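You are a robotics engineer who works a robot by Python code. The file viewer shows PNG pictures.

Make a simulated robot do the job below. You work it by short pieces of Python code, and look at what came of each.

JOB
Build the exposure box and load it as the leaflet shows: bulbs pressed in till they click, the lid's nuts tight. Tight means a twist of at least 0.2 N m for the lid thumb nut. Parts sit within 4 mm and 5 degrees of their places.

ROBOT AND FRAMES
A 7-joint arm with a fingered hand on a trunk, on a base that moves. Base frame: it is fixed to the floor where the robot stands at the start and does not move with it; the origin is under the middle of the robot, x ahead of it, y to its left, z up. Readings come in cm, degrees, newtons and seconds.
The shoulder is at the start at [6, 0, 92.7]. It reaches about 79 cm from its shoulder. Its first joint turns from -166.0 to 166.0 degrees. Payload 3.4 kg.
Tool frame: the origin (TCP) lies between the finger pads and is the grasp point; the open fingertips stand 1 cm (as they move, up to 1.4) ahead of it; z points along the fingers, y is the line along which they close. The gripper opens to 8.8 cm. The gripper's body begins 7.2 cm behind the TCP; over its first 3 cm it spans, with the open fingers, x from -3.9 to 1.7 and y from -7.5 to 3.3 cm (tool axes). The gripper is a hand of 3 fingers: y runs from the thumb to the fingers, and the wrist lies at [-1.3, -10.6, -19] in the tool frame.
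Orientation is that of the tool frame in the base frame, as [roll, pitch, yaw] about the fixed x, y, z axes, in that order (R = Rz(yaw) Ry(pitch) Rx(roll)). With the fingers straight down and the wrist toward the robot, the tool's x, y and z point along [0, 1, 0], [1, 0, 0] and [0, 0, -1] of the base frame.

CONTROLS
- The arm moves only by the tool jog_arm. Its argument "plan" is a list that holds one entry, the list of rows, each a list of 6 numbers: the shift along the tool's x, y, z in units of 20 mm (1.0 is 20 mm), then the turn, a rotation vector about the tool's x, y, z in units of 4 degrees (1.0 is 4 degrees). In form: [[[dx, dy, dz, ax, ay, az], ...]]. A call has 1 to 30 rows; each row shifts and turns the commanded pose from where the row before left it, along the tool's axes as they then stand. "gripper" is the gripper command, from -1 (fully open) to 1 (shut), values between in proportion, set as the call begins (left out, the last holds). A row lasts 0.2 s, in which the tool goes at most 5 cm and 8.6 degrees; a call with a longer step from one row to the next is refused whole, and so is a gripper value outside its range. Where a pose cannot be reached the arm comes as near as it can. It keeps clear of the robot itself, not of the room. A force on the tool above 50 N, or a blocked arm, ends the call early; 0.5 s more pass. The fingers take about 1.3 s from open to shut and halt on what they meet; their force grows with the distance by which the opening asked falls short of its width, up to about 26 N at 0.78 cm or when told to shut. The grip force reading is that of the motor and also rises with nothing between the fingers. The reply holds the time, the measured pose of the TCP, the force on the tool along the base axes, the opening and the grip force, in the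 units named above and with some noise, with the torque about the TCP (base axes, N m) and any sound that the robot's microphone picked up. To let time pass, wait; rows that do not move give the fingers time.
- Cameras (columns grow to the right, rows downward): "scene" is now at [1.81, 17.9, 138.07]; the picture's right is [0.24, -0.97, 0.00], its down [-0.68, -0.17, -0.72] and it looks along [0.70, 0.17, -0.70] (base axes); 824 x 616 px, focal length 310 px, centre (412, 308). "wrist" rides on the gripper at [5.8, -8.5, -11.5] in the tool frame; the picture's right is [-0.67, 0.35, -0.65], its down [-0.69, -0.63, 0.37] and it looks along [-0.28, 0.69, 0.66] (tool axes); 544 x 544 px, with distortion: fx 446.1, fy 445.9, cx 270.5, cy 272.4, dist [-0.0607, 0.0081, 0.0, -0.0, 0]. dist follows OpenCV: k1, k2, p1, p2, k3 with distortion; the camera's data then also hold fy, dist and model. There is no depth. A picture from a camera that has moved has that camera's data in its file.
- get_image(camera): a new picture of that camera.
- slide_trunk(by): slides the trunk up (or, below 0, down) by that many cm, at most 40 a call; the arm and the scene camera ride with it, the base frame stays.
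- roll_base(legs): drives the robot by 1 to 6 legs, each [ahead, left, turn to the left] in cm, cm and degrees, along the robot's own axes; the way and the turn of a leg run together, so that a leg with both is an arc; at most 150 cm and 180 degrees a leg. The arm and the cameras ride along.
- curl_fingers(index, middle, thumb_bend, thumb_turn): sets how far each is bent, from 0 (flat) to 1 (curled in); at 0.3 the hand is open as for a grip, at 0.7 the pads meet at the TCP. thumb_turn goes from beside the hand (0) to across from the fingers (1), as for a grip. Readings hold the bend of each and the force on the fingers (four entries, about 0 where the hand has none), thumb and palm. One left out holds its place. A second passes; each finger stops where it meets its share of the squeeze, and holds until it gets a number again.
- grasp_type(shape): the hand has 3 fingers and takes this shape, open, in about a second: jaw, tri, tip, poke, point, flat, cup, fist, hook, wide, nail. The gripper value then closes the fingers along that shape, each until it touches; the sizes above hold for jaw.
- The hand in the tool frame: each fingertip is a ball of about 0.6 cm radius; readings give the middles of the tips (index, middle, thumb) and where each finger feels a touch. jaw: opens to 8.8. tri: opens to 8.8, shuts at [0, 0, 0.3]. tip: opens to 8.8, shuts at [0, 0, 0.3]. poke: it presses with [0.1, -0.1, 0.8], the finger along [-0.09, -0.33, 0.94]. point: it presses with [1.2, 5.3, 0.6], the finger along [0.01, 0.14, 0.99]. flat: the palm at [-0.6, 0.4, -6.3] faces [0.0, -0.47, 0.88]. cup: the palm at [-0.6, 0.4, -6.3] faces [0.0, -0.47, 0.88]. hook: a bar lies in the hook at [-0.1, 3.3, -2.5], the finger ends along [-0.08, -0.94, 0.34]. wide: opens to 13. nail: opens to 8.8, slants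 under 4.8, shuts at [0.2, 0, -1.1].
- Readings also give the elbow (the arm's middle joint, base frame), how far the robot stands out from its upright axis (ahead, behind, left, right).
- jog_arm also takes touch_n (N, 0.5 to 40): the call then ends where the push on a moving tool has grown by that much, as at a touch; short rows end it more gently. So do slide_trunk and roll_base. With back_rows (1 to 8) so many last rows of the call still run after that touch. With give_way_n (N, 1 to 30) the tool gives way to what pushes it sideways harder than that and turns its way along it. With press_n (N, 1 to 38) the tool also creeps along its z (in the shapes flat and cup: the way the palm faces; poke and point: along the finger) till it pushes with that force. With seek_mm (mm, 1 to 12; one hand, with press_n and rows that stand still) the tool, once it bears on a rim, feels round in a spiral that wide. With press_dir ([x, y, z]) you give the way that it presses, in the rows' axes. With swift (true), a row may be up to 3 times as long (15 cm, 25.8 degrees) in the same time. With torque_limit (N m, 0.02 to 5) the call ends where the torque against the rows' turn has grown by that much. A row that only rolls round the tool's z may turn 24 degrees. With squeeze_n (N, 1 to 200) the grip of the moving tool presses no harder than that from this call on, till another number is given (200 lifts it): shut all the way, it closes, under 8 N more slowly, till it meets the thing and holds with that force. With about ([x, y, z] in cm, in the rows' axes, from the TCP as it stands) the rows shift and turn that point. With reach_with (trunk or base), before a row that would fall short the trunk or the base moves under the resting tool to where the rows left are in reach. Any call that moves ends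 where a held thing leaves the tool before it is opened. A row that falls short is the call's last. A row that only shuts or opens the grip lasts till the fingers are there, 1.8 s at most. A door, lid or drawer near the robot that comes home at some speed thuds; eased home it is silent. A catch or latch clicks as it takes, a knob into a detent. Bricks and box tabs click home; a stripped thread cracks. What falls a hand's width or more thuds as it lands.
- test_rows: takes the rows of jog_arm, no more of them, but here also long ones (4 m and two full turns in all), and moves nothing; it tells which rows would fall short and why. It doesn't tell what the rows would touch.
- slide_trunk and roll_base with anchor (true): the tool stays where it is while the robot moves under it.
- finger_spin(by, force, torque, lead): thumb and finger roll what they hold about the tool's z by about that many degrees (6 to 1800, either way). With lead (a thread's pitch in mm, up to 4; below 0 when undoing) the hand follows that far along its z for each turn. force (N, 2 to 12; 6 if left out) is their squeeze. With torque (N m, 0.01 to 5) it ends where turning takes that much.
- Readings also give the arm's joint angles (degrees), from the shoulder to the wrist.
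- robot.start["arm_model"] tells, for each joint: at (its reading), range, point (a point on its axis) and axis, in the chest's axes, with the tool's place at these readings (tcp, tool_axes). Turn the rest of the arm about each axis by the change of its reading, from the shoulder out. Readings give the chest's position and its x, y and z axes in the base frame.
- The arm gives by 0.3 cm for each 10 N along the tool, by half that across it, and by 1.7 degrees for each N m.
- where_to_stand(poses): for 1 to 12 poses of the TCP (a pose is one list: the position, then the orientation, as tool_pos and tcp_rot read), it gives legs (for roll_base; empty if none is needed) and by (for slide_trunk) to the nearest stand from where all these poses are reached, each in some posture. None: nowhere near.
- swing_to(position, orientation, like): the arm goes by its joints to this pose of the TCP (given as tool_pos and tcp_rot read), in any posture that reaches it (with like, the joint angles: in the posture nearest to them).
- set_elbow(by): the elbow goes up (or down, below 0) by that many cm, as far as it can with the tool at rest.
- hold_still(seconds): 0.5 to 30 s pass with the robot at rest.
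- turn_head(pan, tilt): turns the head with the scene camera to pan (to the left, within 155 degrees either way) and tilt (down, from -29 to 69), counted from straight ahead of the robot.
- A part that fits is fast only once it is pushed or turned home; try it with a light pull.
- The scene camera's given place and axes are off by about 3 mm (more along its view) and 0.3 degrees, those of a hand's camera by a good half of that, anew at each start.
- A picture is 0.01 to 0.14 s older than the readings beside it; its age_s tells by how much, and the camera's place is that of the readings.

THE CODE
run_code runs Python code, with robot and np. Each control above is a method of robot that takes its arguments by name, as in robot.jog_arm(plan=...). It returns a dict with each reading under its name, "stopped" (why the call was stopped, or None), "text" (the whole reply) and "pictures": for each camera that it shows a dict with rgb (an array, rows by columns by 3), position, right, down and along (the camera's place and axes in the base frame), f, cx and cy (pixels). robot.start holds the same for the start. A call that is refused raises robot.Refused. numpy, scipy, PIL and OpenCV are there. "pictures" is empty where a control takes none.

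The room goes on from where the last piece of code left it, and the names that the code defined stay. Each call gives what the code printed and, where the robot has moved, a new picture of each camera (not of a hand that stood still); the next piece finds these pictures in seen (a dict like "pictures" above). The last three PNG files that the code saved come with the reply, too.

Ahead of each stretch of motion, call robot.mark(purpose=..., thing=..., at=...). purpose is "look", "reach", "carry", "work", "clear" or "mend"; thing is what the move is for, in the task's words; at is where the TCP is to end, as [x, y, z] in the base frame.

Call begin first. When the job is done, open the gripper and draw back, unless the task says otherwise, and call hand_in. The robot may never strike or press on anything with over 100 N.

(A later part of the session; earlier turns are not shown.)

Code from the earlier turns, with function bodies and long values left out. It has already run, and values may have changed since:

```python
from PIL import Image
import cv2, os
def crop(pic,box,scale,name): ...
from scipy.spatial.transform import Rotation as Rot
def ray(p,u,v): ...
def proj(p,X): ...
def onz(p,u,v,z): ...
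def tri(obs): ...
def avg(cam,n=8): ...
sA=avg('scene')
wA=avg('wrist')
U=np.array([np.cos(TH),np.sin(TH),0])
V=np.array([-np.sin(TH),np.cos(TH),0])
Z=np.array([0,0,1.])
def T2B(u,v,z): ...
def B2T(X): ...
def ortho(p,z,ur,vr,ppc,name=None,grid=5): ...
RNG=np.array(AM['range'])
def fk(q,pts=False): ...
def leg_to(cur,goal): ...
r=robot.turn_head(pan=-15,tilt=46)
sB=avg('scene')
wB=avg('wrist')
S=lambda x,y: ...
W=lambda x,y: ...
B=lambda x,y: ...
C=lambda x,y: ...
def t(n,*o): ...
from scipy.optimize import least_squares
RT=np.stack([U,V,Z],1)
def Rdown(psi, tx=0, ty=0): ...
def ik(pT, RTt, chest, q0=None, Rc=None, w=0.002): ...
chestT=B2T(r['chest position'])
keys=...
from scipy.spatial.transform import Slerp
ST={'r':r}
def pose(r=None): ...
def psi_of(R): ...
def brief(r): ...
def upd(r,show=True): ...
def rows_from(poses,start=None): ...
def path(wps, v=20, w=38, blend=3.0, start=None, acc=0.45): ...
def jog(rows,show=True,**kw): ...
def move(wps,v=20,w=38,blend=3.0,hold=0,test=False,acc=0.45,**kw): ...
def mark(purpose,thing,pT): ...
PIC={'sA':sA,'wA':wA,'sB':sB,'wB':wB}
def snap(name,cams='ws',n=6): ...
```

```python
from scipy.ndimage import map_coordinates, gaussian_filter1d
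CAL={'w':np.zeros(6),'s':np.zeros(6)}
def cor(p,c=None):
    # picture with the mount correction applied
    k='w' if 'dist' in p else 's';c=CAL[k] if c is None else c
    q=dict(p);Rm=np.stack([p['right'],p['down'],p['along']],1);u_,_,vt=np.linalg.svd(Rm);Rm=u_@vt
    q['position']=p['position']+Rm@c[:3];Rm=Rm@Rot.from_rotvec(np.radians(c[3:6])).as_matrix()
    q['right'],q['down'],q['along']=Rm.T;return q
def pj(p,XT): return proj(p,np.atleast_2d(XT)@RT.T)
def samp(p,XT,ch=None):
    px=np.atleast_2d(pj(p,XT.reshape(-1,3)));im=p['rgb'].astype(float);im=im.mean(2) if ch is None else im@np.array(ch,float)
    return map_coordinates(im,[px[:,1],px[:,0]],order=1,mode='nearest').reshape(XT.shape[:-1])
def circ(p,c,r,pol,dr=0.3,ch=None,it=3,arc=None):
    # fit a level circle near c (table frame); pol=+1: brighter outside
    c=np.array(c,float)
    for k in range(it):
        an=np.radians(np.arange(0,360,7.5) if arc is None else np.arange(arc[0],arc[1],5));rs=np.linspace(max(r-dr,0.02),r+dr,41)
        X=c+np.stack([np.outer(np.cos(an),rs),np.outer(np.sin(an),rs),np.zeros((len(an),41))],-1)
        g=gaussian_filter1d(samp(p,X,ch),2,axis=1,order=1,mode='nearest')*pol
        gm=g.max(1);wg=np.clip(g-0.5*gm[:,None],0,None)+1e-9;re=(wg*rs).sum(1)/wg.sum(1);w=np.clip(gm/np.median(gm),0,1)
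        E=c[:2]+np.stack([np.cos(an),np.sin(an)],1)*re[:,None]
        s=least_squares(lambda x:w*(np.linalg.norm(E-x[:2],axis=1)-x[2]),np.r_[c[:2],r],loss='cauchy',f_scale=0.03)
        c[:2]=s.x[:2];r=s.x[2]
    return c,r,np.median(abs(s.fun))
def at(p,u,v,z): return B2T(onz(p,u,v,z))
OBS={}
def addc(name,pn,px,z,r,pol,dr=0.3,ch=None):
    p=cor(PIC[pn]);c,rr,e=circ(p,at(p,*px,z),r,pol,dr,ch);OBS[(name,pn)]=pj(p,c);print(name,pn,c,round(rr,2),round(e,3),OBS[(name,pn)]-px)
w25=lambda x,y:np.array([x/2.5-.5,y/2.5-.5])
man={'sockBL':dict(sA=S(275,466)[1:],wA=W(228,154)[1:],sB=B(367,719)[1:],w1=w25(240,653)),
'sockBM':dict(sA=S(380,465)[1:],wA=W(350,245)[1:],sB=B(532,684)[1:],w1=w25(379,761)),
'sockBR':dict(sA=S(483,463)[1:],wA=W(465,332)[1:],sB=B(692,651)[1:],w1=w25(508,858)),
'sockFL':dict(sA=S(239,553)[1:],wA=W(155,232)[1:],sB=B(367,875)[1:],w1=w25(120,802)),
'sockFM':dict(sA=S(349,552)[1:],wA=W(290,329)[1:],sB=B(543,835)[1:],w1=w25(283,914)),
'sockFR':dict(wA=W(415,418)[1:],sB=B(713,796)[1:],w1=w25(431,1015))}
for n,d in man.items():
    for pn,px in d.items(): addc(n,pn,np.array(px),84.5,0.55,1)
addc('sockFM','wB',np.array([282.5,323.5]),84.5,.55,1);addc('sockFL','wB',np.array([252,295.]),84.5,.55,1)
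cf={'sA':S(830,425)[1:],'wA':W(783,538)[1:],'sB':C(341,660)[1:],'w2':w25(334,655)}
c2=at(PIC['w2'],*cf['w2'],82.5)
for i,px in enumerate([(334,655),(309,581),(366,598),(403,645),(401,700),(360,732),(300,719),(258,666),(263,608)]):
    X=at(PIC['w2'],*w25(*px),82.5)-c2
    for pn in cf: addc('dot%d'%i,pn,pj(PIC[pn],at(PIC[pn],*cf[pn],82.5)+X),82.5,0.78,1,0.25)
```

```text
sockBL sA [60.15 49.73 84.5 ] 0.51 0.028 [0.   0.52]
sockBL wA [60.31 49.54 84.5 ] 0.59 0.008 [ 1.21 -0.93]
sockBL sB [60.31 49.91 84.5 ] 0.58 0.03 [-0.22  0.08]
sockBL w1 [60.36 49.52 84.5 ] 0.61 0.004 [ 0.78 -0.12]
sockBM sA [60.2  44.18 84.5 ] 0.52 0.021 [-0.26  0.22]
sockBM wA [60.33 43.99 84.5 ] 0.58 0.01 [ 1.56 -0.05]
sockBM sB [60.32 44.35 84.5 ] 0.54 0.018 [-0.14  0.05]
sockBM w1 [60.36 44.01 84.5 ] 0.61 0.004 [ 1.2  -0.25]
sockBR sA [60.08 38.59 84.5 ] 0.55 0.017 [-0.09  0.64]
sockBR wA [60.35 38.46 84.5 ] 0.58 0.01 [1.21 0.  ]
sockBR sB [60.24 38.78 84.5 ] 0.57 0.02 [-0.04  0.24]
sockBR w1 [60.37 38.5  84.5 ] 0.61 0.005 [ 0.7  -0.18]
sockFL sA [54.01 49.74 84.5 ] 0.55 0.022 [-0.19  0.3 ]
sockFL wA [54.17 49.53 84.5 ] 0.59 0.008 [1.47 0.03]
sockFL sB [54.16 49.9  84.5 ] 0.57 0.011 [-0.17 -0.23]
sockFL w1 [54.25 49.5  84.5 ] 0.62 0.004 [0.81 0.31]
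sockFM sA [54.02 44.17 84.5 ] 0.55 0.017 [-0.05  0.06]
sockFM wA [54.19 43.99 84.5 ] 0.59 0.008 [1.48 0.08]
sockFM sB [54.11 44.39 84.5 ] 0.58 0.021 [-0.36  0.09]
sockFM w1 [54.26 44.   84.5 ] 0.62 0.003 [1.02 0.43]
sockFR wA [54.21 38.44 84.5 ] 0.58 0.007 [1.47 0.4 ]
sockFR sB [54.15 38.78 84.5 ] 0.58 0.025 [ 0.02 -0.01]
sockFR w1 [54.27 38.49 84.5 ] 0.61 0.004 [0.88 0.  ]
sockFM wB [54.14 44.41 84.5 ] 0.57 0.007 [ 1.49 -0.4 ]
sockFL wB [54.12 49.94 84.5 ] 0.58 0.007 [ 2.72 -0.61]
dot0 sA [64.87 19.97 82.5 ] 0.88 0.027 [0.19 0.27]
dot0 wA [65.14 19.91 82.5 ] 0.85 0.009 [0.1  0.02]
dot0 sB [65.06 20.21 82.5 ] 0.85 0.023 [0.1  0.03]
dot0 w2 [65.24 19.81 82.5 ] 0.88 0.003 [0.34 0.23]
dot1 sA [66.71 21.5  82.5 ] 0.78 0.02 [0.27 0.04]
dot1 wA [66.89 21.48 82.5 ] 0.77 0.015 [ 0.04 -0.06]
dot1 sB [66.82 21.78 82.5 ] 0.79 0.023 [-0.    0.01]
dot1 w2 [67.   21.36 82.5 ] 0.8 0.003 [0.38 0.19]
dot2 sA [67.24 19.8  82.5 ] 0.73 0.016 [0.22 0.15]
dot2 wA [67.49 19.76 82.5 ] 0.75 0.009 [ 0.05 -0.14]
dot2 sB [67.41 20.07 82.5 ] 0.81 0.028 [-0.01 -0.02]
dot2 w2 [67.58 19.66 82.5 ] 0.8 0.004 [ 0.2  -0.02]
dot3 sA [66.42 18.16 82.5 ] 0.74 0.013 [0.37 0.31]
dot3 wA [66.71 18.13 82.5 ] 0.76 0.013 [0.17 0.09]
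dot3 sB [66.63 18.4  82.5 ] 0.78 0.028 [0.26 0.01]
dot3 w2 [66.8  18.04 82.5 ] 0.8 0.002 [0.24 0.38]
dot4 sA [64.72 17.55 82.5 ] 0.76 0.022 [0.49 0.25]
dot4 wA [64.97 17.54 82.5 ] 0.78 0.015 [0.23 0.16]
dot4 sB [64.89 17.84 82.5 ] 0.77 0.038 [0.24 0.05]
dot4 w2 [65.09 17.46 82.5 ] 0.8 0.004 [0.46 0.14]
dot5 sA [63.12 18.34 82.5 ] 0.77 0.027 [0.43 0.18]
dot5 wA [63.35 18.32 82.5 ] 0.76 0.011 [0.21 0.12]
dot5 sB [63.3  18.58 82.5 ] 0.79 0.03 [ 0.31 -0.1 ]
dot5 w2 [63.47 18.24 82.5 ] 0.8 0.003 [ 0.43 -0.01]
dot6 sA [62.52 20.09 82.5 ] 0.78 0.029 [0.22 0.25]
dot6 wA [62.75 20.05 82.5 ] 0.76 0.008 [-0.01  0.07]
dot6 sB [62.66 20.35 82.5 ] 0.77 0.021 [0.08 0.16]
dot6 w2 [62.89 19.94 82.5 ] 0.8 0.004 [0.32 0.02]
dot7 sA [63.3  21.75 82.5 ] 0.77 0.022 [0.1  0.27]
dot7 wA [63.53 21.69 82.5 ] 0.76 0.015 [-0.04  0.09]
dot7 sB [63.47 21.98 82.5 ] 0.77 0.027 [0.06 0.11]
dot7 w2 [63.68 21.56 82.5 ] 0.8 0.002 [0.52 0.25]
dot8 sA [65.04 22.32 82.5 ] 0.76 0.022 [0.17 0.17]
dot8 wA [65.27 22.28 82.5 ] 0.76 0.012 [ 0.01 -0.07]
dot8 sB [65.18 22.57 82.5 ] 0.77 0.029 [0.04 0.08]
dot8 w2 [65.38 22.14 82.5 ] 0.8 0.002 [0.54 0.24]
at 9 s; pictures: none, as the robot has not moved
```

```python
man={'lidFL':dict(wA=W(702,332)[1:],w2=w25(209,287),sA=S(698,323)[1:],sB=C(74,528)[1:]),'lidFR':dict(wA=W(972,562)[1:],sA=S(1034,320)[1:],sB=C(578,436)[1:]),
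'lidBR':dict(wA=W(994,395)[1:],w2=w25(760,373),sA=S(1014,168)[1:],sB=C(448,201)[1:]),'lidBL':dict(wA=W(762,177)[1:],w2=w25(391,47),sA=S(719,172)[1:],sB=B(839,130)[1:])}
for n,d in man.items():
    for pn,px in d.items(): addc(n,pn,np.array(px),83.1,0.35,1,0.3,ch=[1,0,0])
for n,d in {'rodBL':dict(w1=w25(367,234),sA=S(143,241)[1:],sB=B(105,409)[1:],wB=(317,178.)),'rodFR':dict(w1=w25(748,1252),sB=B(855,697)[1:],wA=W(645,417)[1:]),'rodBR':dict(w1=w25(875,721),wA=W(742,173)[1:],sB=B(767,293)[1:]),
   'nut2':dict(w1=w25(985,1186),w2=w25(602,889),sB=C(640,651)[1:],sA=S(1018,452)[1:]),'nut1':dict(w1=w25(994,1074),wA=W(930,608)[1:],sB=C(577,549)[1:],sA=S(1005,386)[1:])}.items():
    for pn,px in d.items(): OBS[(n,pn)]=np.array(px,float)
del OBS[('rodBL','wB')]
PTS={}
def ba(show=True,skip=(),pn_sig=(0.03,0.05)):
    obs={k:v for k,v in OBS.items() if k[1] not in skip}
    names=sorted({n for n,_ in obs if sum(1 for m,_ in obs if m==n)>1});pics=sorted({p for n,p in obs if n in names})
    X0=np.array([PTS[n] if n in PTS else B2T(tri([(cor(PIC[p]),*obs[(m,p)]) for m,p in obs if m==n])[0]) for n in names])
    idx={p:[(names.index(n),obs[(n,q)],0.3 if n[:3] in('soc','dot') else 0.6) for n,q in obs if q==p and n in names] for p in pics}
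    pr=np.array([.17]*3+[.17]*3+[.3,.3,.5,.3,.3,.3]);ps=np.array([pn_sig[0]]*3+[pn_sig[1]]*3)
    def f(x,det=False):
        cw,cs=x[:6],x[6:12];D=x[12:12+6*len(pics)].reshape(-1,6);X=x[12+6*len(pics):].reshape(-1,3);o=[x[:12]/pr,(D/ps).ravel()];dd={}
        for j,p in enumerate(pics):
            q=cor(PIC[p],(cw if p[0]=='w' else cs)+D[j]);ii=[a[0] for a in idx[p]]
            e=np.atleast_2d(pj(q,X[ii]))-np.array([a[1] for a in idx[p]]);dd[p]=e;o.append((e/np.array([a[2] for a in idx[p]])[:,None]).ravel())
        return dd if det else np.concatenate(o)
    s=least_squares(f,np.r_[CAL['w'],CAL['s'],np.zeros(6*len(pics)),X0.ravel()],loss='soft_l1',f_scale=2)
    CAL['w'],CAL['s']=s.x[:6],s.x[6:12];X=s.x[12+6*len(pics):].reshape(-1,3);sd=np.sqrt(np.diag(np.linalg.inv(s.jac.T@s.jac)))
    for n,x in zip(names,X): PTS[n]=x
    if show:
        print('cal',CAL,'\nsd',sd[:12]);dd=f(s.x,True)
        for j,p in enumerate(pics): print(p,len(dd[p]),'rms %.2f max %.2f'%(np.sqrt((dd[p]**2).mean()),abs(dd[p]).max()),s.x[12+6*j:18+6*j])
        for i,n in enumerate(names): print(n,X[i],sd[12+6*len(pics)+3*i:][:3])
ba()
```

```text
lidFL wA [73.78 28.16 83.1 ] 0.31 0.015 [0.27 0.08]
lidFL w2 [73.79 28.03 83.1 ] 0.33 0.003 [-0.03  0.11]
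lidFL sA [73.54 28.29 83.1 ] 0.35 0.043 [-0.02  0.31]
lidFL sB [73.72 28.47 83.1 ] 0.28 0.019 [-0.14  0.23]
lidFR wA [73.8   7.41 83.1 ] 0.33 0.016 [ 0.12 -0.08]
lidFR sA [73.44  7.47 83.1 ] 0.33 0.018 [0.17 0.13]
lidFR sB [73.63  7.73 83.1 ] 0.31 0.028 [0.03 0.15]
lidBR wA [90.58  7.39 83.1 ] 0.34 0.025 [0.15 0.17]
lidBR w2 [90.43  7.45 83.1 ] 0.32 0.01 [0.04 0.39]
lidBR sA [90.3   7.51 83.1 ] 0.31 0.021 [-0.14  0.18]
lidBR sB [90.44  7.6  83.1 ] 0.34 0.024 [ 0.07 -0.19]
lidBL wA [90.61 28.17 83.1 ] 0.34 0.032 [-0.01  0.04]
lidBL w2 [90.5  28.03 83.1 ] 0.33 0.006 [0.25 0.41]
lidBL sA [90.23 28.19 83.1 ] 0.3 0.017 [0.13 0.22]
lidBL sB [90.54 28.44 83.1 ] 0.31 0.013 [0.14 0.01]
cal {'w': array([-0.03, -0.04, -0.02, -0.2 ,  0.03, -0.06]), 's': array([ 0.17, -0.03,  0.24,  0.02,  0.16, -0.15])} 
sd [0.15 0.14 0.15 0.09 0.1  0.1  0.2  0.2  0.18 0.14 0.14 0.11]
sA 21 rms 0.08 max 0.19 [-0.01  0.   -0.   -0.   -0.02  0.  ]
sB 24 rms 0.12 max 0.47 [ 0.01 -0.    0.    0.    0.03 -0.01]
w1 11 rms 0.15 max 0.37 [-0.01 -0.04 -0.01  0.04 -0.04  0.03]
w2 13 rms 0.05 max 0.16 [ 0.01  0.01  0.   -0.02  0.02 -0.01]
wA 22 rms 0.14 max 0.67 [-0.01  0.    0.    0.01 -0.03 -0.02]
wB 2 rms 0.11 max 0.14 [ 0.02  0.02 -0.   -0.05  0.05 -0.  ]
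dot0 [65.48 19.63 81.98] [0.19 0.16 0.23]
dot1 [67.29 21.2  81.95] [0.2  0.16 0.24]
dot2 [67.88 19.47 81.96] [0.2  0.16 0.24]
dot3 [67.07 17.82 81.96] [0.2  0.16 0.24]
dot4 [65.35 17.22 81.95] [0.19 0.16 0.23]
dot5 [63.69 18.02 81.97] [0.18 0.16 0.23]
dot6 [63.11 19.76 81.96] [0.17 0.16 0.22]
dot7 [63.91 21.41 81.95] [0.18 0.15 0.23]
dot8 [65.64 22.   81.96] [0.18 0.16 0.23]
lidBL [91.12 27.94 82.55] [0.49 0.18 0.34]
lidBR [90.95  7.05 82.64] [0.6  0.29 0.4 ]
lidFL [74.12 27.97 82.63] [0.3  0.16 0.3 ]
lidFR [74.08  7.07 82.66] [0.44 0.25 0.38]
nut1 [68.34  9.36 82.38] [0.22 0.2  0.24]
nut2 [62.79  8.98 82.37] [0.19 0.19 0.25]
rodBL [66.15 54.48 95.13] [0.31 0.17 0.28]
rodBR [66.01 33.52 95.23] [0.22 0.17 0.21]
rodFR [48.99 33.56 95.38] [0.15 0.16 0.18]
sockBL [60.59 49.52 84.02] [0.18 0.16 0.21]
sockBM [60.58 43.94 84.06] [0.18 0.16 0.2 ]
sockBR [60.58 38.35 84.05] [0.17 0.16 0.2 ]
sockFL [54.4  49.52 84.03] [0.16 0.15 0.19]
sockFM [54.39 43.94 84.07] [0.16 0.15 0.19]
sockFR [54.39 38.35 84.09] [0.16 0.15 0.19]
at 9 s; pictures: none, as the robot has not moved
```

```python
def tile(items,name,cols=None):
    ims=[]
    for p,box,sc in items:
        im=Image.fromarray(PIC[p]['rgb'] if isinstance(p,str) else p).crop(box);ims.append(im.resize((int(im.width*sc),int(im.height*sc)),Image.BICUBIC))
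    cols=cols or len(ims);rows=[ims[i:i+cols] for i in range(0,len(ims),cols)]
    Wd=max(sum(i.width for i in r) for r in rows);H=sum(max(i.height for i in r) for r in rows);o=Image.new('RGB',(Wd,H));y=0
    for r in rows:
        x=0
        for i in r:o.paste(i,(x,y));x+=i.width
        y+=max(i.height for i in r)
    o.save(name)
tile([('w2',(160,440,370,544),5),('wB',(395,425,495,544),4.4),('w1',(350,490,450,544),6),('sB',(460,305,560,375),6)],'a.png',2)
tile([('w1',(55,115,145,210),7),('w1',(235,275,360,355),6),('wA',(135,130,225,215),7),('wB',(190,250,280,320),7)],'b.png',2)
# leaflet, rectified
def leaf(pn,org,ex,ey,xr,yr,ppc):
    xs=np.arange(xr[0],xr[1],1/ppc);ys=np.arange(yr[0],yr[1],1/ppc);xx,yy=np.meshgrid(xs,ys)
    X=org+xx[...,None]*ex+yy[...,None]*ey;px=pj(cor(PIC[pn]),X.reshape(-1,3)).reshape(xx.shape+(2,)).astype(np.float32)
    return cv2.remap(PIC[pn]['rgb'],px[...,0],px[...,1],cv2.INTER_CUBIC)
def tt(*o): 
    X,e=tri([(cor(PIC[p]),*px) for p,px in o]);return B2T(X),e
TL=tt(('sA',(320+55/8-.5,140+50/8-.5)),('sB',(298+30/8-.5,135+143/8-.5)),('wB',(471,87.5)));TR=tt(('sA',(320+1130/8-.5,140+60/8-.5)),('sB',(298+1208/8-.5,135+50/8-.5)),('wA',(450,36.7)));BL=tt(('sB',(298+205/8-.5,135+1025/8-.5)),('w1',w25(683,342)),('sA',(320+95/8-.5,140+835/8-.5)))
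print(TL,TR,BL)
LO=TL[0];LX=(TR[0]-LO)/np.linalg.norm(TR[0]-LO);LY=(BL[0]-LO)/np.linalg.norm(BL[0]-LO)
Image.fromarray(leaf('w1',LO,LX,LY,(0,43),(0,34),34)).save('c.png')
```

```text
(array([111.97,  40.73, 106.4 ]), array([0.07, 0.09, 0.03])) (array([111.01,  -1.27, 106.28]), array([0.07, 0.1 , 0.07])) (array([96.88, 41.22, 80.45]), array([0.1 , 0.1 , 0.02]))
at 9 s; pictures: a.png, b.png, c.png
```

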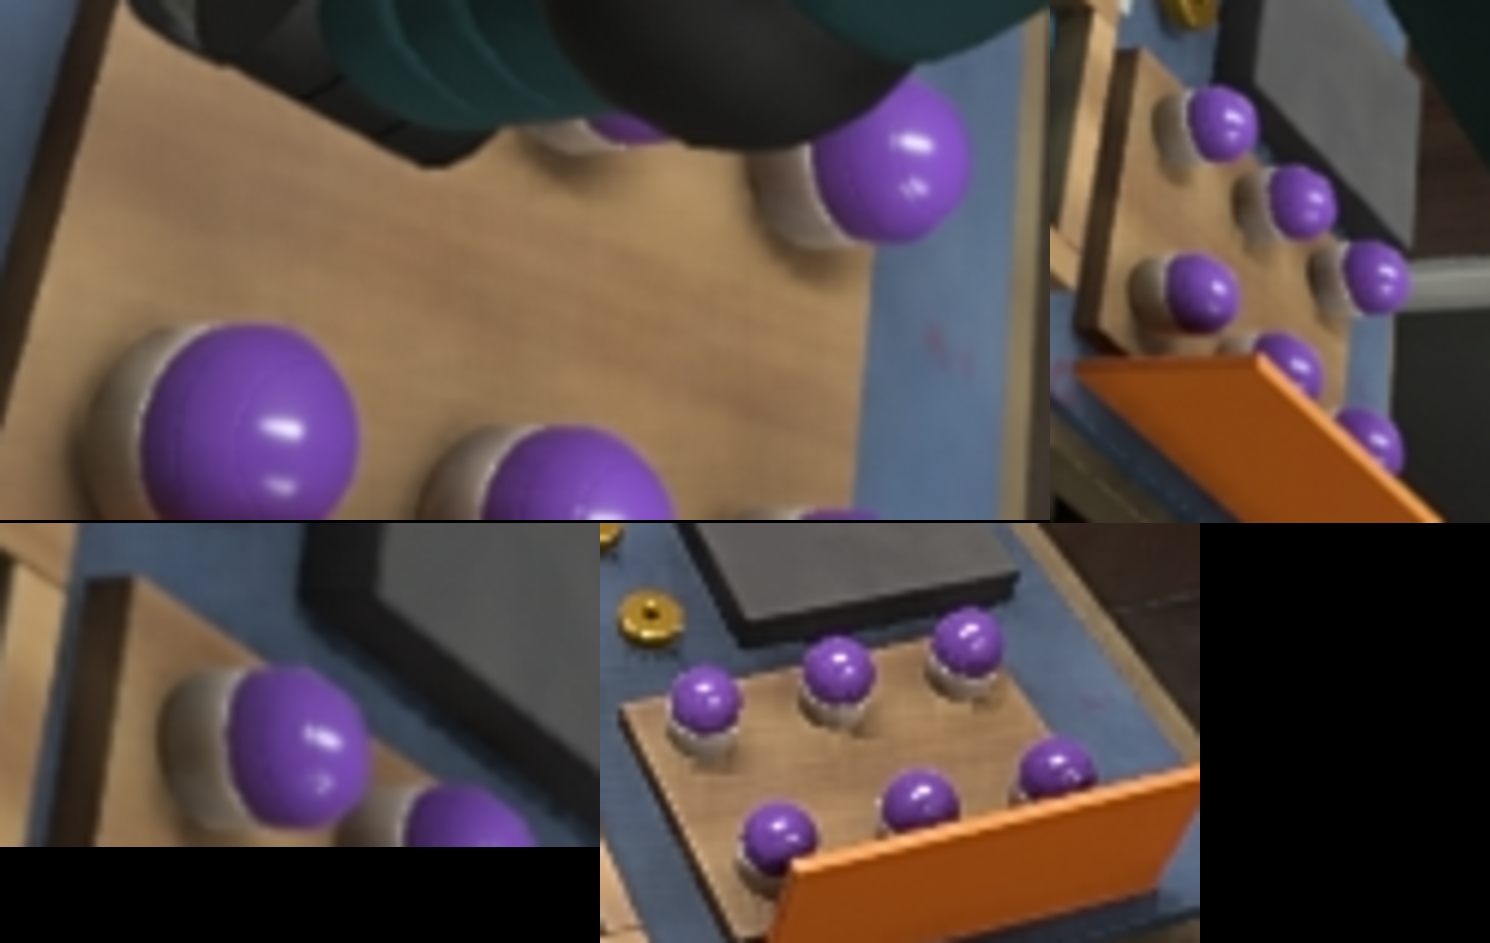

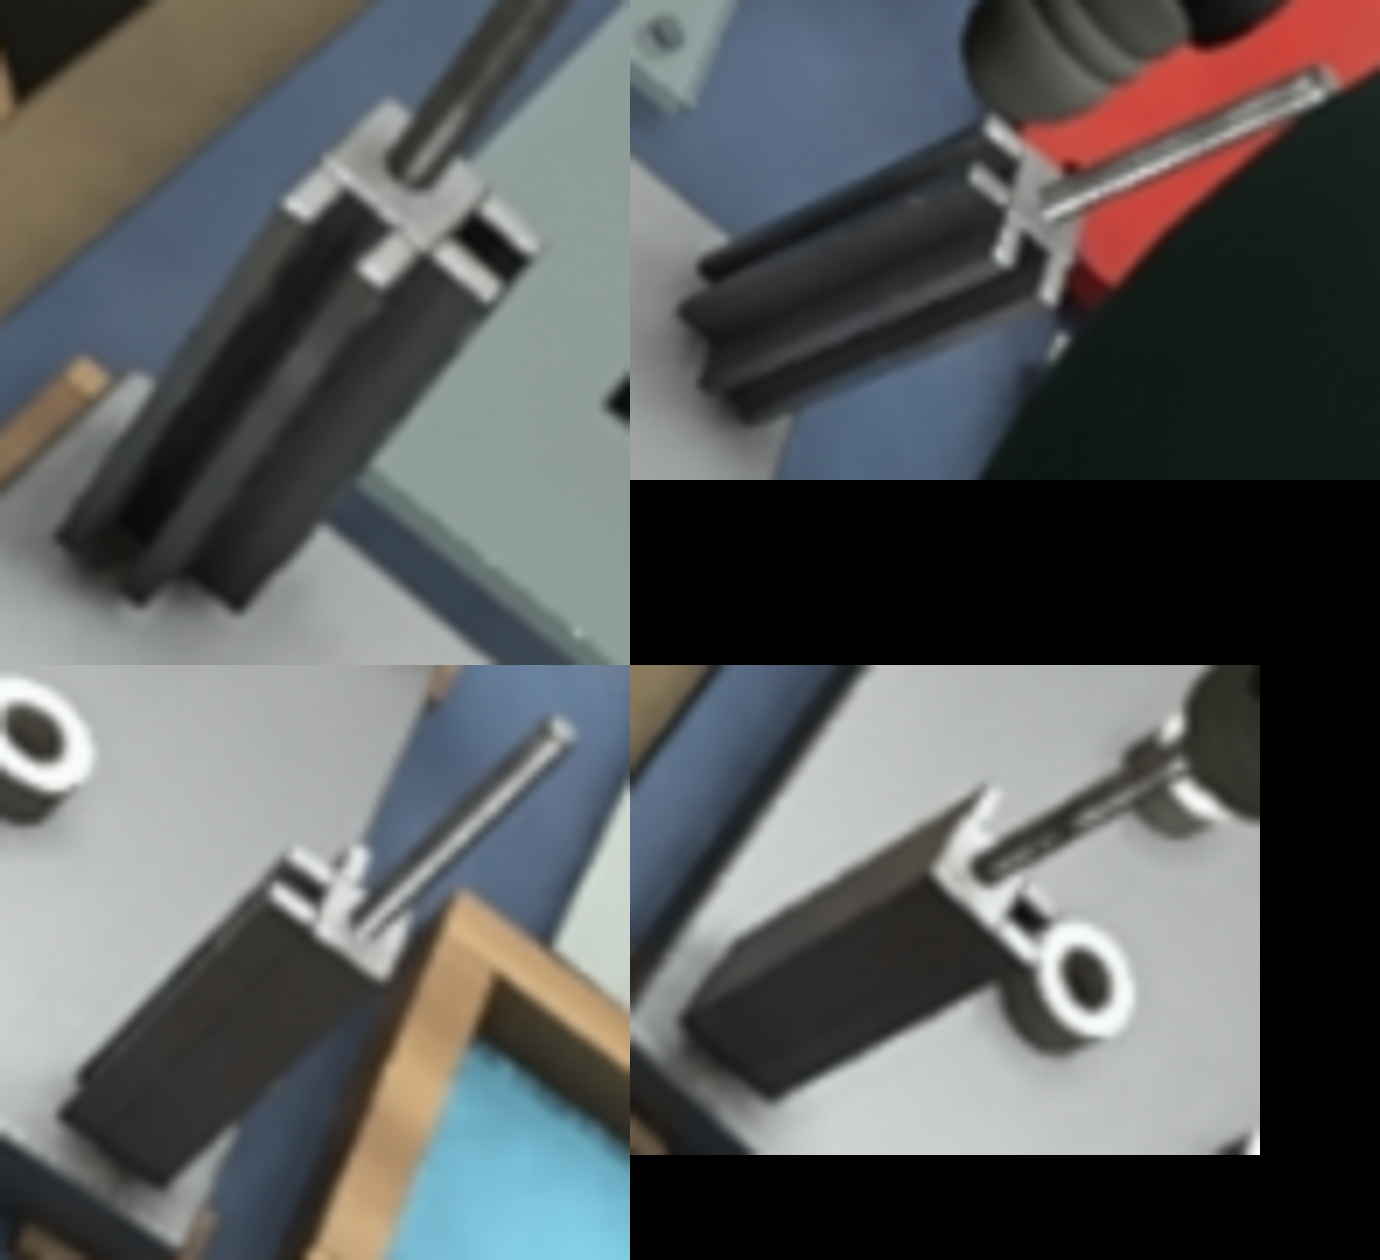

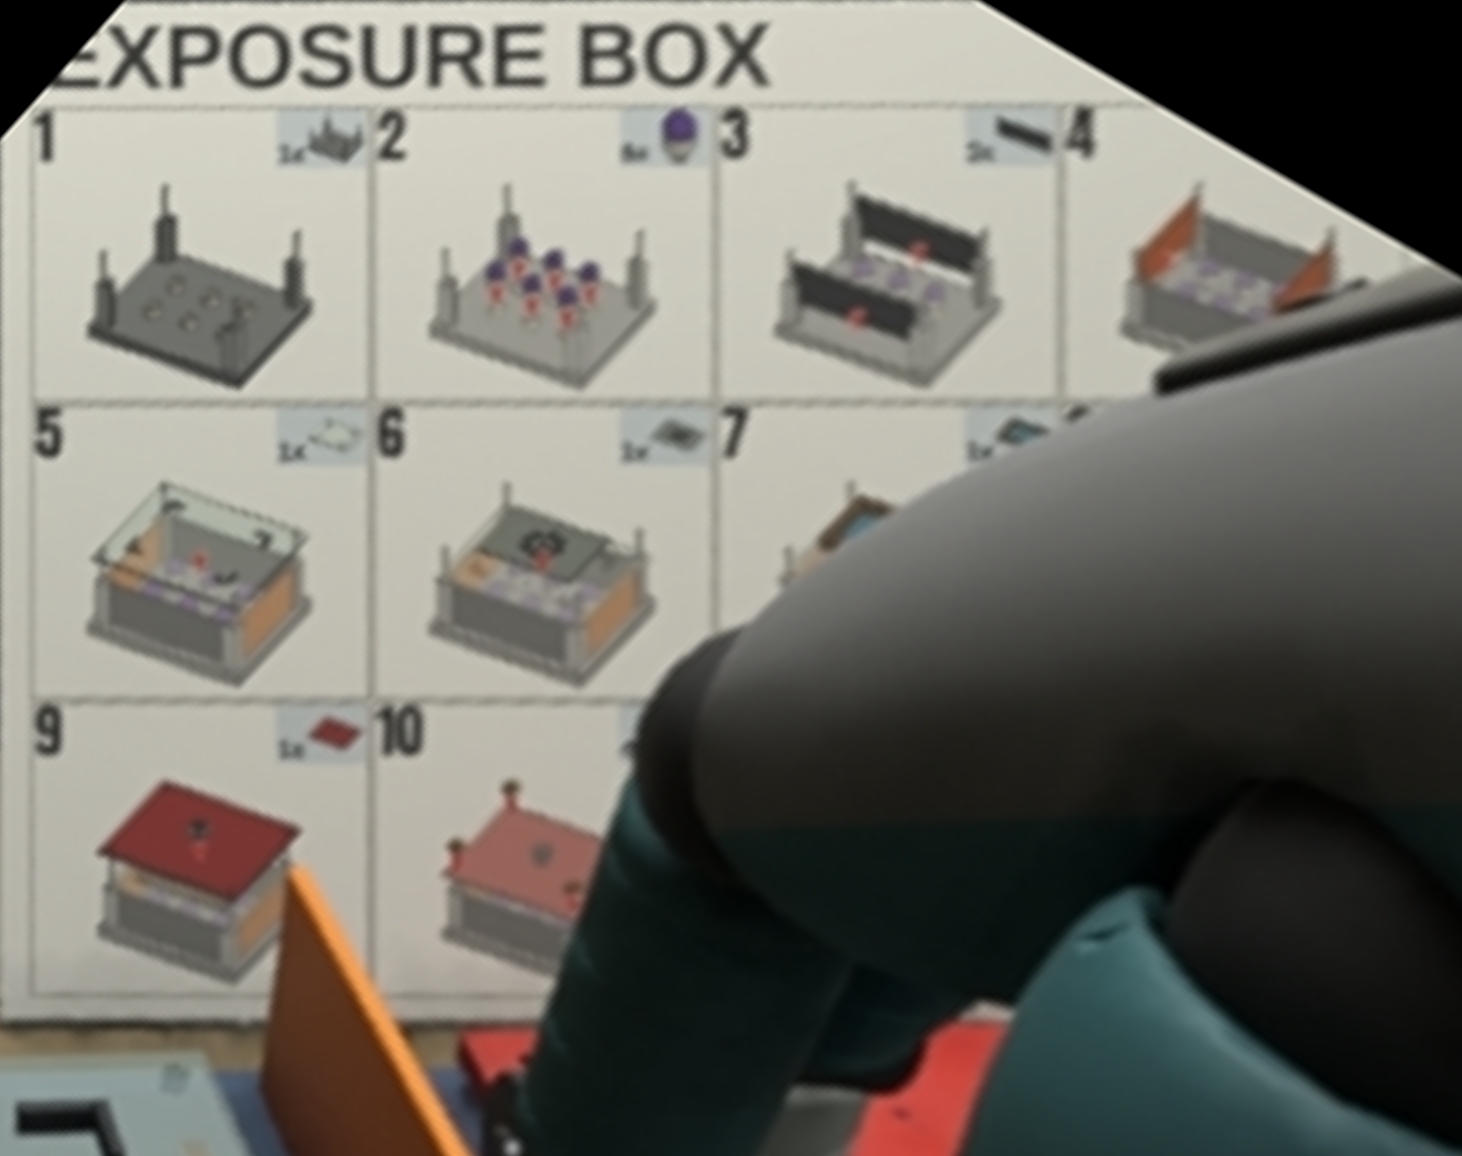

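```python
def raysT(p,px):
    px=np.array(px,float).reshape(-1,2)
    if 'dist' in p:
        K=np.array([[p['f'],0,p['cx']],[0,p.get('fy',p['f']),p['cy']],[0,0,1]]);xy=cv2.undistortPoints(px[:,None],K,np.array(p['dist'],float))[:,0]
    else: xy=(px-[p['cx'],p['cy']])/p['f']
    d=p['along']+xy[:,:1]*p['right']+xy[:,1:]*p['down'];d/=np.linalg.norm(d,axis=1)[:,None]
    return B2T(p['position']),B2T(d)
def purple_contour(pn,c,rad=2.2):
    p=cor(PIC[pn]);px=pj(p,c);dist=np.linalg.norm(B2T(p['position'])-c);R=int(rad*p['f']/dist*1.3)+3
    x0,y0=int(px[0])-R,int(px[1])-R;im=np.array(Image.fromarray(p['rgb']).crop((x0,y0,x0+2*R,y0+2*R)).resize((8*R,8*R),Image.BICUBIC)).astype(float)
    s=(np.minimum(im[...,2],im[...,0]*1.5)-im[...,1])/(im.mean(2)+20);m=(s>0.5*np.percentile(s[3*R:5*R,3*R:5*R],75)).astype(np.uint8)
    cs,_=cv2.findContours(m,cv2.RETR_EXTERNAL,cv2.CHAIN_APPROX_NONE);cs=[c for c in cs if cv2.contourArea(c)>R*R]
    cc=min(cs,key=lambda c:np.linalg.norm(c[:,0].mean(0)-4*R))[:,0].astype(float);cc=cc[::max(len(cc)//80,1)]
    o=(cc+.5)/4-.5+[x0,y0];H,Wd=p['rgb'].shape[:2]
    return o[(o[:,0]>1)&(o[:,1]>1)&(o[:,0]<Wd-2)&(o[:,1]<H-2)]
def caps_res(o,d,c,r,h):
    zs=np.linspace(0,-h-1.5,25);A=c+zs[:,None]*Z-o
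    d1=np.linalg.norm(np.cross(A[None],d[:,None]),axis=2).min(1)-r
    a=(d[:,:2]**2).sum(1);b=d[:,:2]@(o-c)[:2];cc=((o-c)[:2]**2).sum()-r*r;tq=(-b-np.sqrt(np.clip(b*b-a*cc,0,None)))/a
    return np.maximum(d1,(c[2]-h-(o[2]+tq*d[:,2]))*np.sqrt(a))
def fit_bulb(c0,pns,free=True,rh=(1.15,0.6)):
    data=[raysT(cor(PIC[pn]),purple_contour(pn,np.array(c0)))+(1 if pn[0]=='w' else 0.4,) for pn in pns]
    f=lambda x:np.concatenate([w*caps_res(o,d,x[:3],*(x[3:] if free else rh)) for o,d,w in data])
    s=least_squares(f,np.r_[c0,rh] if free else np.array(c0,float),loss='cauchy',f_scale=0.03);return s.x,np.median(abs(s.fun))
BU={'BL':([56,9.4,85],['sA','sB','wB','w1','wA']),'BM':([56,4,85],['sA','sB','wB']),'BR':([56,-1.3,85],['sA','sB','wB','w2']),'FL':([49.8,9.4,85],['sB','wB','w2']),'FM':([49.8,4,85],['sB','w2','wB']),'FR':([49.8,-1.3,85],['sB','wB'])}
for k,(c,pns) in BU.items(): print(k,*fit_bulb(c,pns))
print('tray',tt(('w2',w25(496,974)),('w1',w25(927,1248)),('sB',C(608,750)[1:])), 'tray bottom',at(cor(PIC['w1']),*w25(903,1252),80.6))
print('or2 BF',tt(('w2',w25(46,131)),('wA',W(607,236)[1:]),('sA',S(603,312)[1:])))
print('or1 TL',tt(('wB',(395+(1258-1050)/4.4-.5,425+358/4.4-.5)),('sA',S(1001,606)[1:]),('sB',C(797,922)[1:]),('wA',W(952,870)[1:])))
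print('or1 BL',tt(('wB',(395+(1076-1050)/4.4-.5,425+368/4.4-.5)),('sA',S(997,699)[1:]),('sB',C(761,1050)[1:]),('wA',W(838,913)[1:])))
```

```text
BL [56.7   9.64 84.71  1.18  0.74] 0.031306266605584644
BM [56.82  4.25 84.62  1.26  0.62] 0.02205558110721497
BR [56.77 -1.1  84.4   1.35  0.32] 0.033942302620122114
FL [50.34  9.66 84.46  1.13  0.52] 0.024361236523155826
FM [50.42  4.2  84.46  1.12  0.53] 0.04272963750638295
FR [50.26 -1.   84.92  1.1   0.68] 0.04408655717189165
tray (array([58.77, 11.81, 82.12]), array([0.07, 0.12, 0.08])) tray bottom [58.62 11.66 80.6 ]
or2 BF (array([76.78, 34.33, 81.51]), array([0.12, 0.09, 0.03]))
or1 TL (array([46.98, 11.2 , 88.08]), array([0.28, 0.11, 0.18, 0.54]))
or1 BL (array([46.96, 11.17, 81.07]), array([0.08, 0.11, 0.08, 0.16]))
at 9 s; pictures: none, as the robot has not moved
```

```python
BULB={'BL':[56.72,9.64],'BM':[56.72,4.24],'BR':[56.72,-1.16],'FL':[50.34,9.64],'FM':[50.34,4.24],'FR':[50.34,-1.16]}
R=Rdown(-15);off=np.array([-0.15,0.05,0])
g=np.r_[BULB['BL'],84.3]-R@off
mark('reach','bulb',g)
move([(g+[0,0,5],R),(g,R)],v=14)
snap('3')
print(fit_bulb([56.7,9.64,84.6],['w3','w1','wB','sB']))
tile([('w3',(0,0,544,544),2.2)],'a.png')
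```

```text
t=11.3 p=[56.62  9.87 84.29] psi=-15.1 z=[0.0, 0.002, -1.0] F=[ 0.3 -0.4 -0.6] T=[-0.01  0.    0.01] w=4.32 gf=0.1 ff=[0.0, 0.0, 0.0, 0.0, 0.1, 0.0] q=[-54, -33, -67, 137, -63, 31, 44]  
   joints allow a turn about the tool's z of: [210.0, -210.0]
(array([56.62,  9.8 , 84.7 ,  1.19,  0.6 ]), np.float64(0.027093630451453677))
at 11 s; pictures: scene, wrist, a.png
```

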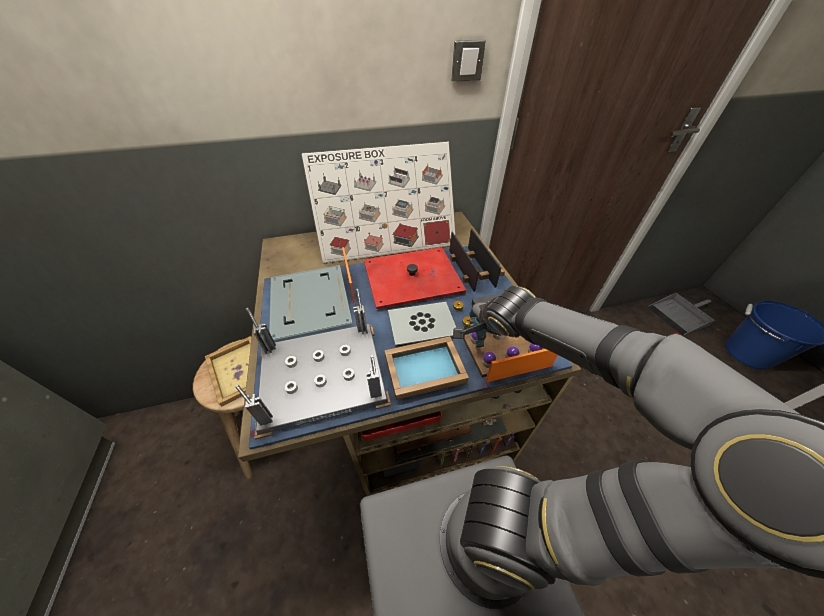

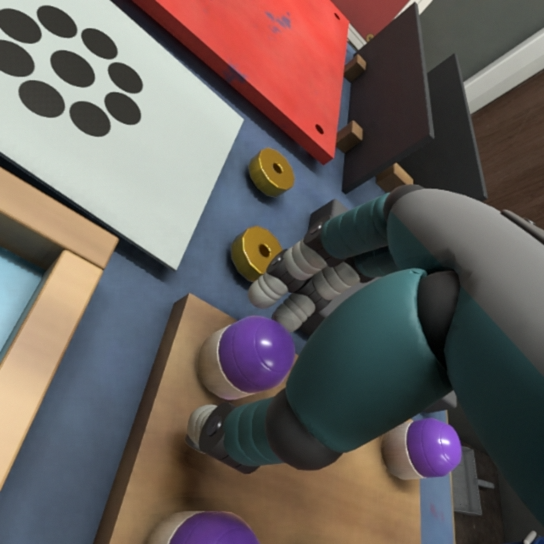

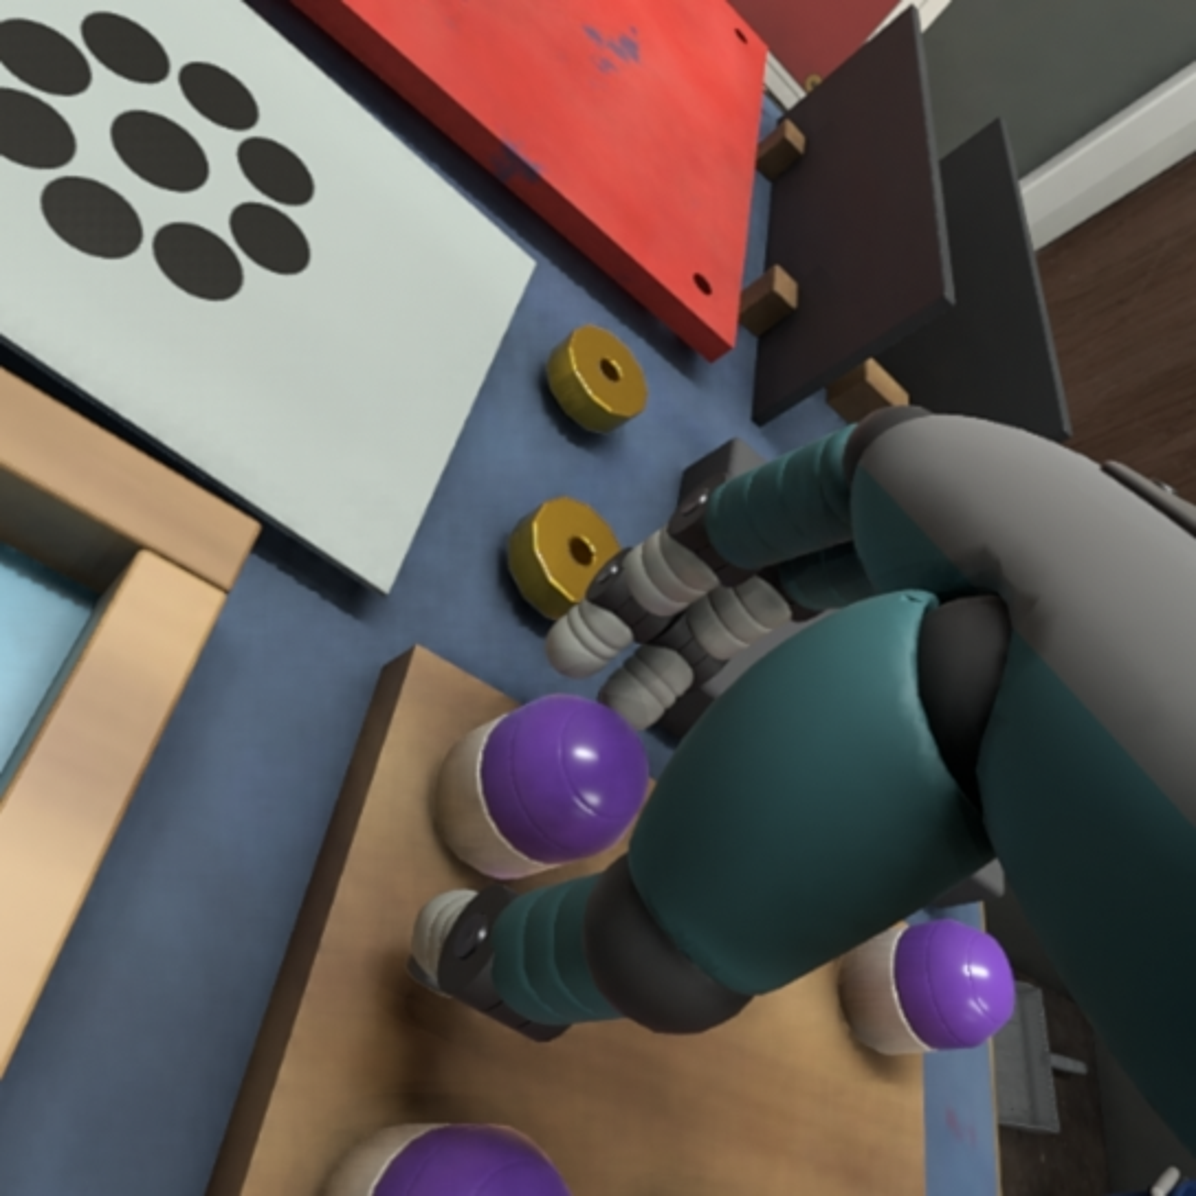

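```python
def inpic(pn,X,m=8):
    px=pj(cor(PIC[pn]),X);H,Wd=PIC[pn]['rgb'].shape[:2];return m<px[0]<Wd-m and m<px[1]<H-m
def addp(n,pn,r,pol,dr=0.25,ch=None): addc(n,pn,pj(cor(PIC[pn]),PTS[n]),PTS[n][2],r,pol,dr,ch)
for i in range(7): addp('dot%d'%i,'w3',0.88 if i==0 else 0.8,1) if i!=1 else None
addp('lidFR','w3',.33,1,ch=[1,0,0]);addp('lidBR','w3',.33,1,ch=[1,0,0])
w22=lambda x,y:np.array([x/2.2-.5,y/2.2-.5])
OBS[('nut1','w3')]=w22(611,370);OBS[('nut2','w3')]=w22(582,549)
ba()
def draw(pn,polys,box,sc,col=(0,255,0)):
    p=cor(PIC[pn]);im=Image.fromarray(p['rgb']).crop(box);im=np.array(im.resize((int(im.width*sc),int(im.height*sc)),Image.BICUBIC))
    for P in polys:
        px=(np.atleast_2d(pj(p,np.array(P,float)))+.5-box[:2])*sc-.5
        if len(px)==1: cv2.drawMarker(im,tuple(px[0].round().astype(int).tolist()),col,cv2.MARKER_CROSS,9,1)
        else: cv2.polylines(im,[(px*16).round().astype(np.int32)],False,col,1,cv2.LINE_AA,4)
    return im
def ring(c,r,R=None):
    a=np.linspace(0,2*np.pi,49);P=np.stack([r*np.cos(a),r*np.sin(a),0*a],1);return np.array(c)+(P if R is None else P@R.T)
def save(ims,name,cols=None): tile([(im,(0,0,im.shape[1],im.shape[0]),1) for im in ims],name,cols)
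p,R=pose();tips=[p+R@np.array(x) for x in ST['r']['fingertips']]
def ball(c,r,pn):
    d=c-B2T(cor(PIC[pn])['position']);d/=np.linalg.norm(d);a=np.cross(d,Z);a/=np.linalg.norm(a);return ring(c,r,np.stack([a,np.cross(d,a),d],1))
c=[56.68,9.66]
save([draw('w3',[ring(c+[z],1.2) for z in (82.7,83.9)]+[ball(x,.6,'w3') for x in tips],(170,250,340,470),5),draw('w1',[ring(c+[z],1.2) for z in (82.7,83.9)],(360,500,430,544),8)],'a.png')
```

```text
dot0 w3 [65.54 19.6  81.98] 0.89 0.001 [ 1.33 -0.35]
dot2 w3 [67.94 19.45 81.96] 0.81 0.003 [ 0.91 -0.35]
dot3 w3 [67.14 17.81 81.96] 0.81 0.003 [ 0.71 -0.7 ]
dot4 w3 [65.45 17.22 81.95] 0.82 0.003 [ 0.72 -1.26]
dot5 w3 [63.78 18.01 81.97] 0.82 0.002 [ 1.03 -1.14]
dot6 w3 [63.2  19.74 81.96] 0.82 0.002 [ 1.66 -1.08]
lidFR w3 [74.11  7.11 82.66] 0.35 0.008 [-0.43 -0.71]
lidBR w3 [90.88  7.12 82.64] 0.33 0.009 [-0.58 -0.24]
cal {'w': array([-0.03, -0.04, -0.02, -0.15,  0.06, -0.06]), 's': array([ 0.16, -0.05,  0.24,  0.05,  0.15, -0.17])} 
sd [0.15 0.14 0.15 0.07 0.07 0.09 0.2  0.2  0.18 0.14 0.13 0.1 ]
sA 21 rms 0.11 max 0.32 [-0.    0.   -0.   -0.   -0.02  0.  ]
sB 24 rms 0.13 max 0.48 [ 0.01 -0.    0.    0.    0.02 -0.01]
w1 11 rms 0.12 max 0.26 [-0.01 -0.04 -0.01  0.05 -0.03  0.03]
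w2 13 rms 0.11 max 0.46 [ 0.02 -0.01  0.01  0.01  0.03 -0.01]
w3 10 rms 0.10 max 0.29 [-0.01  0.02 -0.01 -0.01  0.    0.01]
wA 22 rms 0.17 max 0.86 [-0.02  0.01  0.01 -0.   -0.04 -0.03]
wB 2 rms 0.12 max 0.16 [ 0.02  0.02 -0.   -0.06  0.05 -0.  ]
dot0 [65.59 19.62 81.94] [0.16 0.15 0.18]
dot1 [67.37 21.2  81.96] [0.18 0.15 0.21]
dot2 [67.99 19.46 81.93] [0.16 0.15 0.18]
dot3 [67.16 17.82 81.96] [0.16 0.15 0.18]
dot4 [65.42 17.23 81.97] [0.16 0.15 0.18]
dot5 [63.77 18.02 81.98] [0.16 0.15 0.18]
dot6 [63.2  19.75 81.95] [0.16 0.15 0.18]
dot7 [63.99 21.41 81.96] [0.17 0.15 0.2 ]
dot8 [65.72 22.01 81.96] [0.17 0.15 0.2 ]
lidBL [91.19 27.97 82.59] [0.49 0.17 0.33]
lidBR [91.17  7.04 82.6 ] [0.31 0.19 0.22]
lidFL [74.2  27.99 82.65] [0.29 0.16 0.28]
lidFR [74.24  7.06 82.61] [0.36 0.21 0.25]
nut1 [68.44  9.33 82.41] [0.21 0.17 0.2 ]
nut2 [62.82  9.07 82.49] [0.18 0.17 0.21]
rodBL [66.19 54.51 95.14] [0.31 0.16 0.27]
rodBR [66.06 33.54 95.25] [0.22 0.17 0.2 ]
rodFR [49.03 33.57 95.39] [0.15 0.16 0.18]
sockBL [60.64 49.54 84.03] [0.18 0.15 0.2 ]
sockBM [60.63 43.95 84.07] [0.17 0.15 0.19]
sockBR [60.63 38.37 84.07] [0.17 0.15 0.19]
sockFL [54.45 49.54 84.04] [0.16 0.15 0.19]
sockFM [54.44 43.96 84.08] [0.16 0.15 0.18]
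sockFR [54.44 38.37 84.1 ] [0.16 0.15 0.19]
at 11 s; pictures: a.png
```

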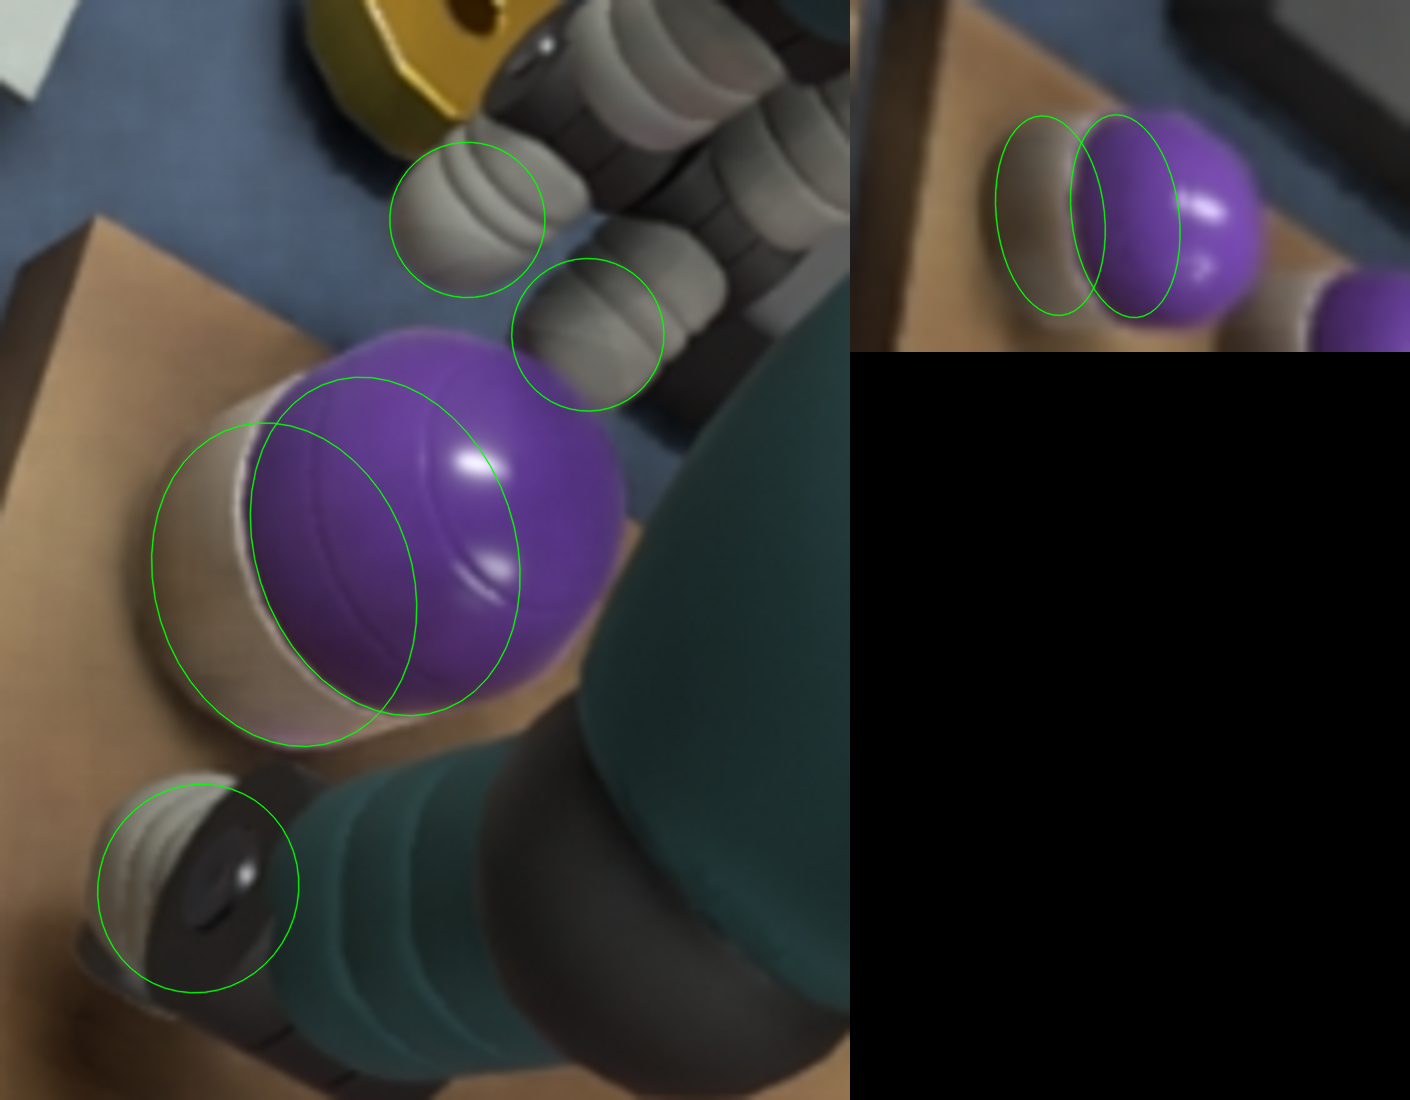

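```python
R=Rdown(-15);g=np.r_[56.70,9.66,83.8]-R@off
mark('reach','bulb',g)
move([(g,R)],v=6)
r=jog([[0]*6],gripper=1,squeeze_n=15);print(r['fingertips'])
mark('carry','bulb',[60.6,49.5,88])
p,_=pose()
r=move([(p+[0,0,4],R)],v=8);print(r['fingertips'])
snap('4','w')
tile([('w4',(100,200,400,500),4)],'a.png')
```

```text
t=12.0 p=[56.56  9.86 83.84] psi=-15.2 z=[0.0, 0.002, -1.0] F=[ 0.2 -0.9 -1.1] T=[ 0.04 -0.02  0.  ] w=4.32 gf=0.0 ff=[0.0, 0.0, 0.1, 0.1, 0.0, 0.1] q=[-55, -32, -68, 137, -64, 29, 45]  
   joints allow a turn about the tool's z of: [210.0, -210.0]
t=13.7 p=[56.74  9.97 83.78] psi=-15.2 z=[0.0, 0.002, -1.0] F=[ 0.2  0.7 -0.3] T=[ 0.02 -0.01  0.01] w=1.89 gf=11.3 ff=[6.9, 3.9, 0.1, 0.0, 9.3, 0.1] q=[-55, -32, -68, 137, -64, 29, 45]  
   mean force: [0.51, 0.24, 0.37] | touch: [[0.28, 1.14, 0.29], [-0.79, 1.22, 0.26], [0.01, -1.33, 0.21]] | joints allow a turn about the tool's z of: [210.0, -210.0]
[[0.54, 1.62, 0.27], [-1.04, 1.53, 0.3], [-0.02, -1.76, 0.14]]
t=15.2 p=[56.69  9.83 87.73] psi=-15.2 z=[0.0, 0.002, -1.0] F=[ 0.4  0.3 -0.1] T=[ 0.01 -0.05  0.  ] w=2.04 gf=10.9 ff=[5.4, 4.2, 0.1, 0.1, 8.7, 0.0] q=[-53, -37, -62, 133, -58, 39, 39]  
   touch: [[0.5, 1.09, 0.27], [-0.75, 1.25, 0.32], [0.02, -1.35, 0.27]] | joints allow a turn about the tool's z of: [200.0, -200.0]
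[[0.48, 1.43, 0.26], [-1.04, 1.53, 0.3], [0.1, -1.66, 0.17]]
at 15 s; pictures: scene, wrist, a.png
```

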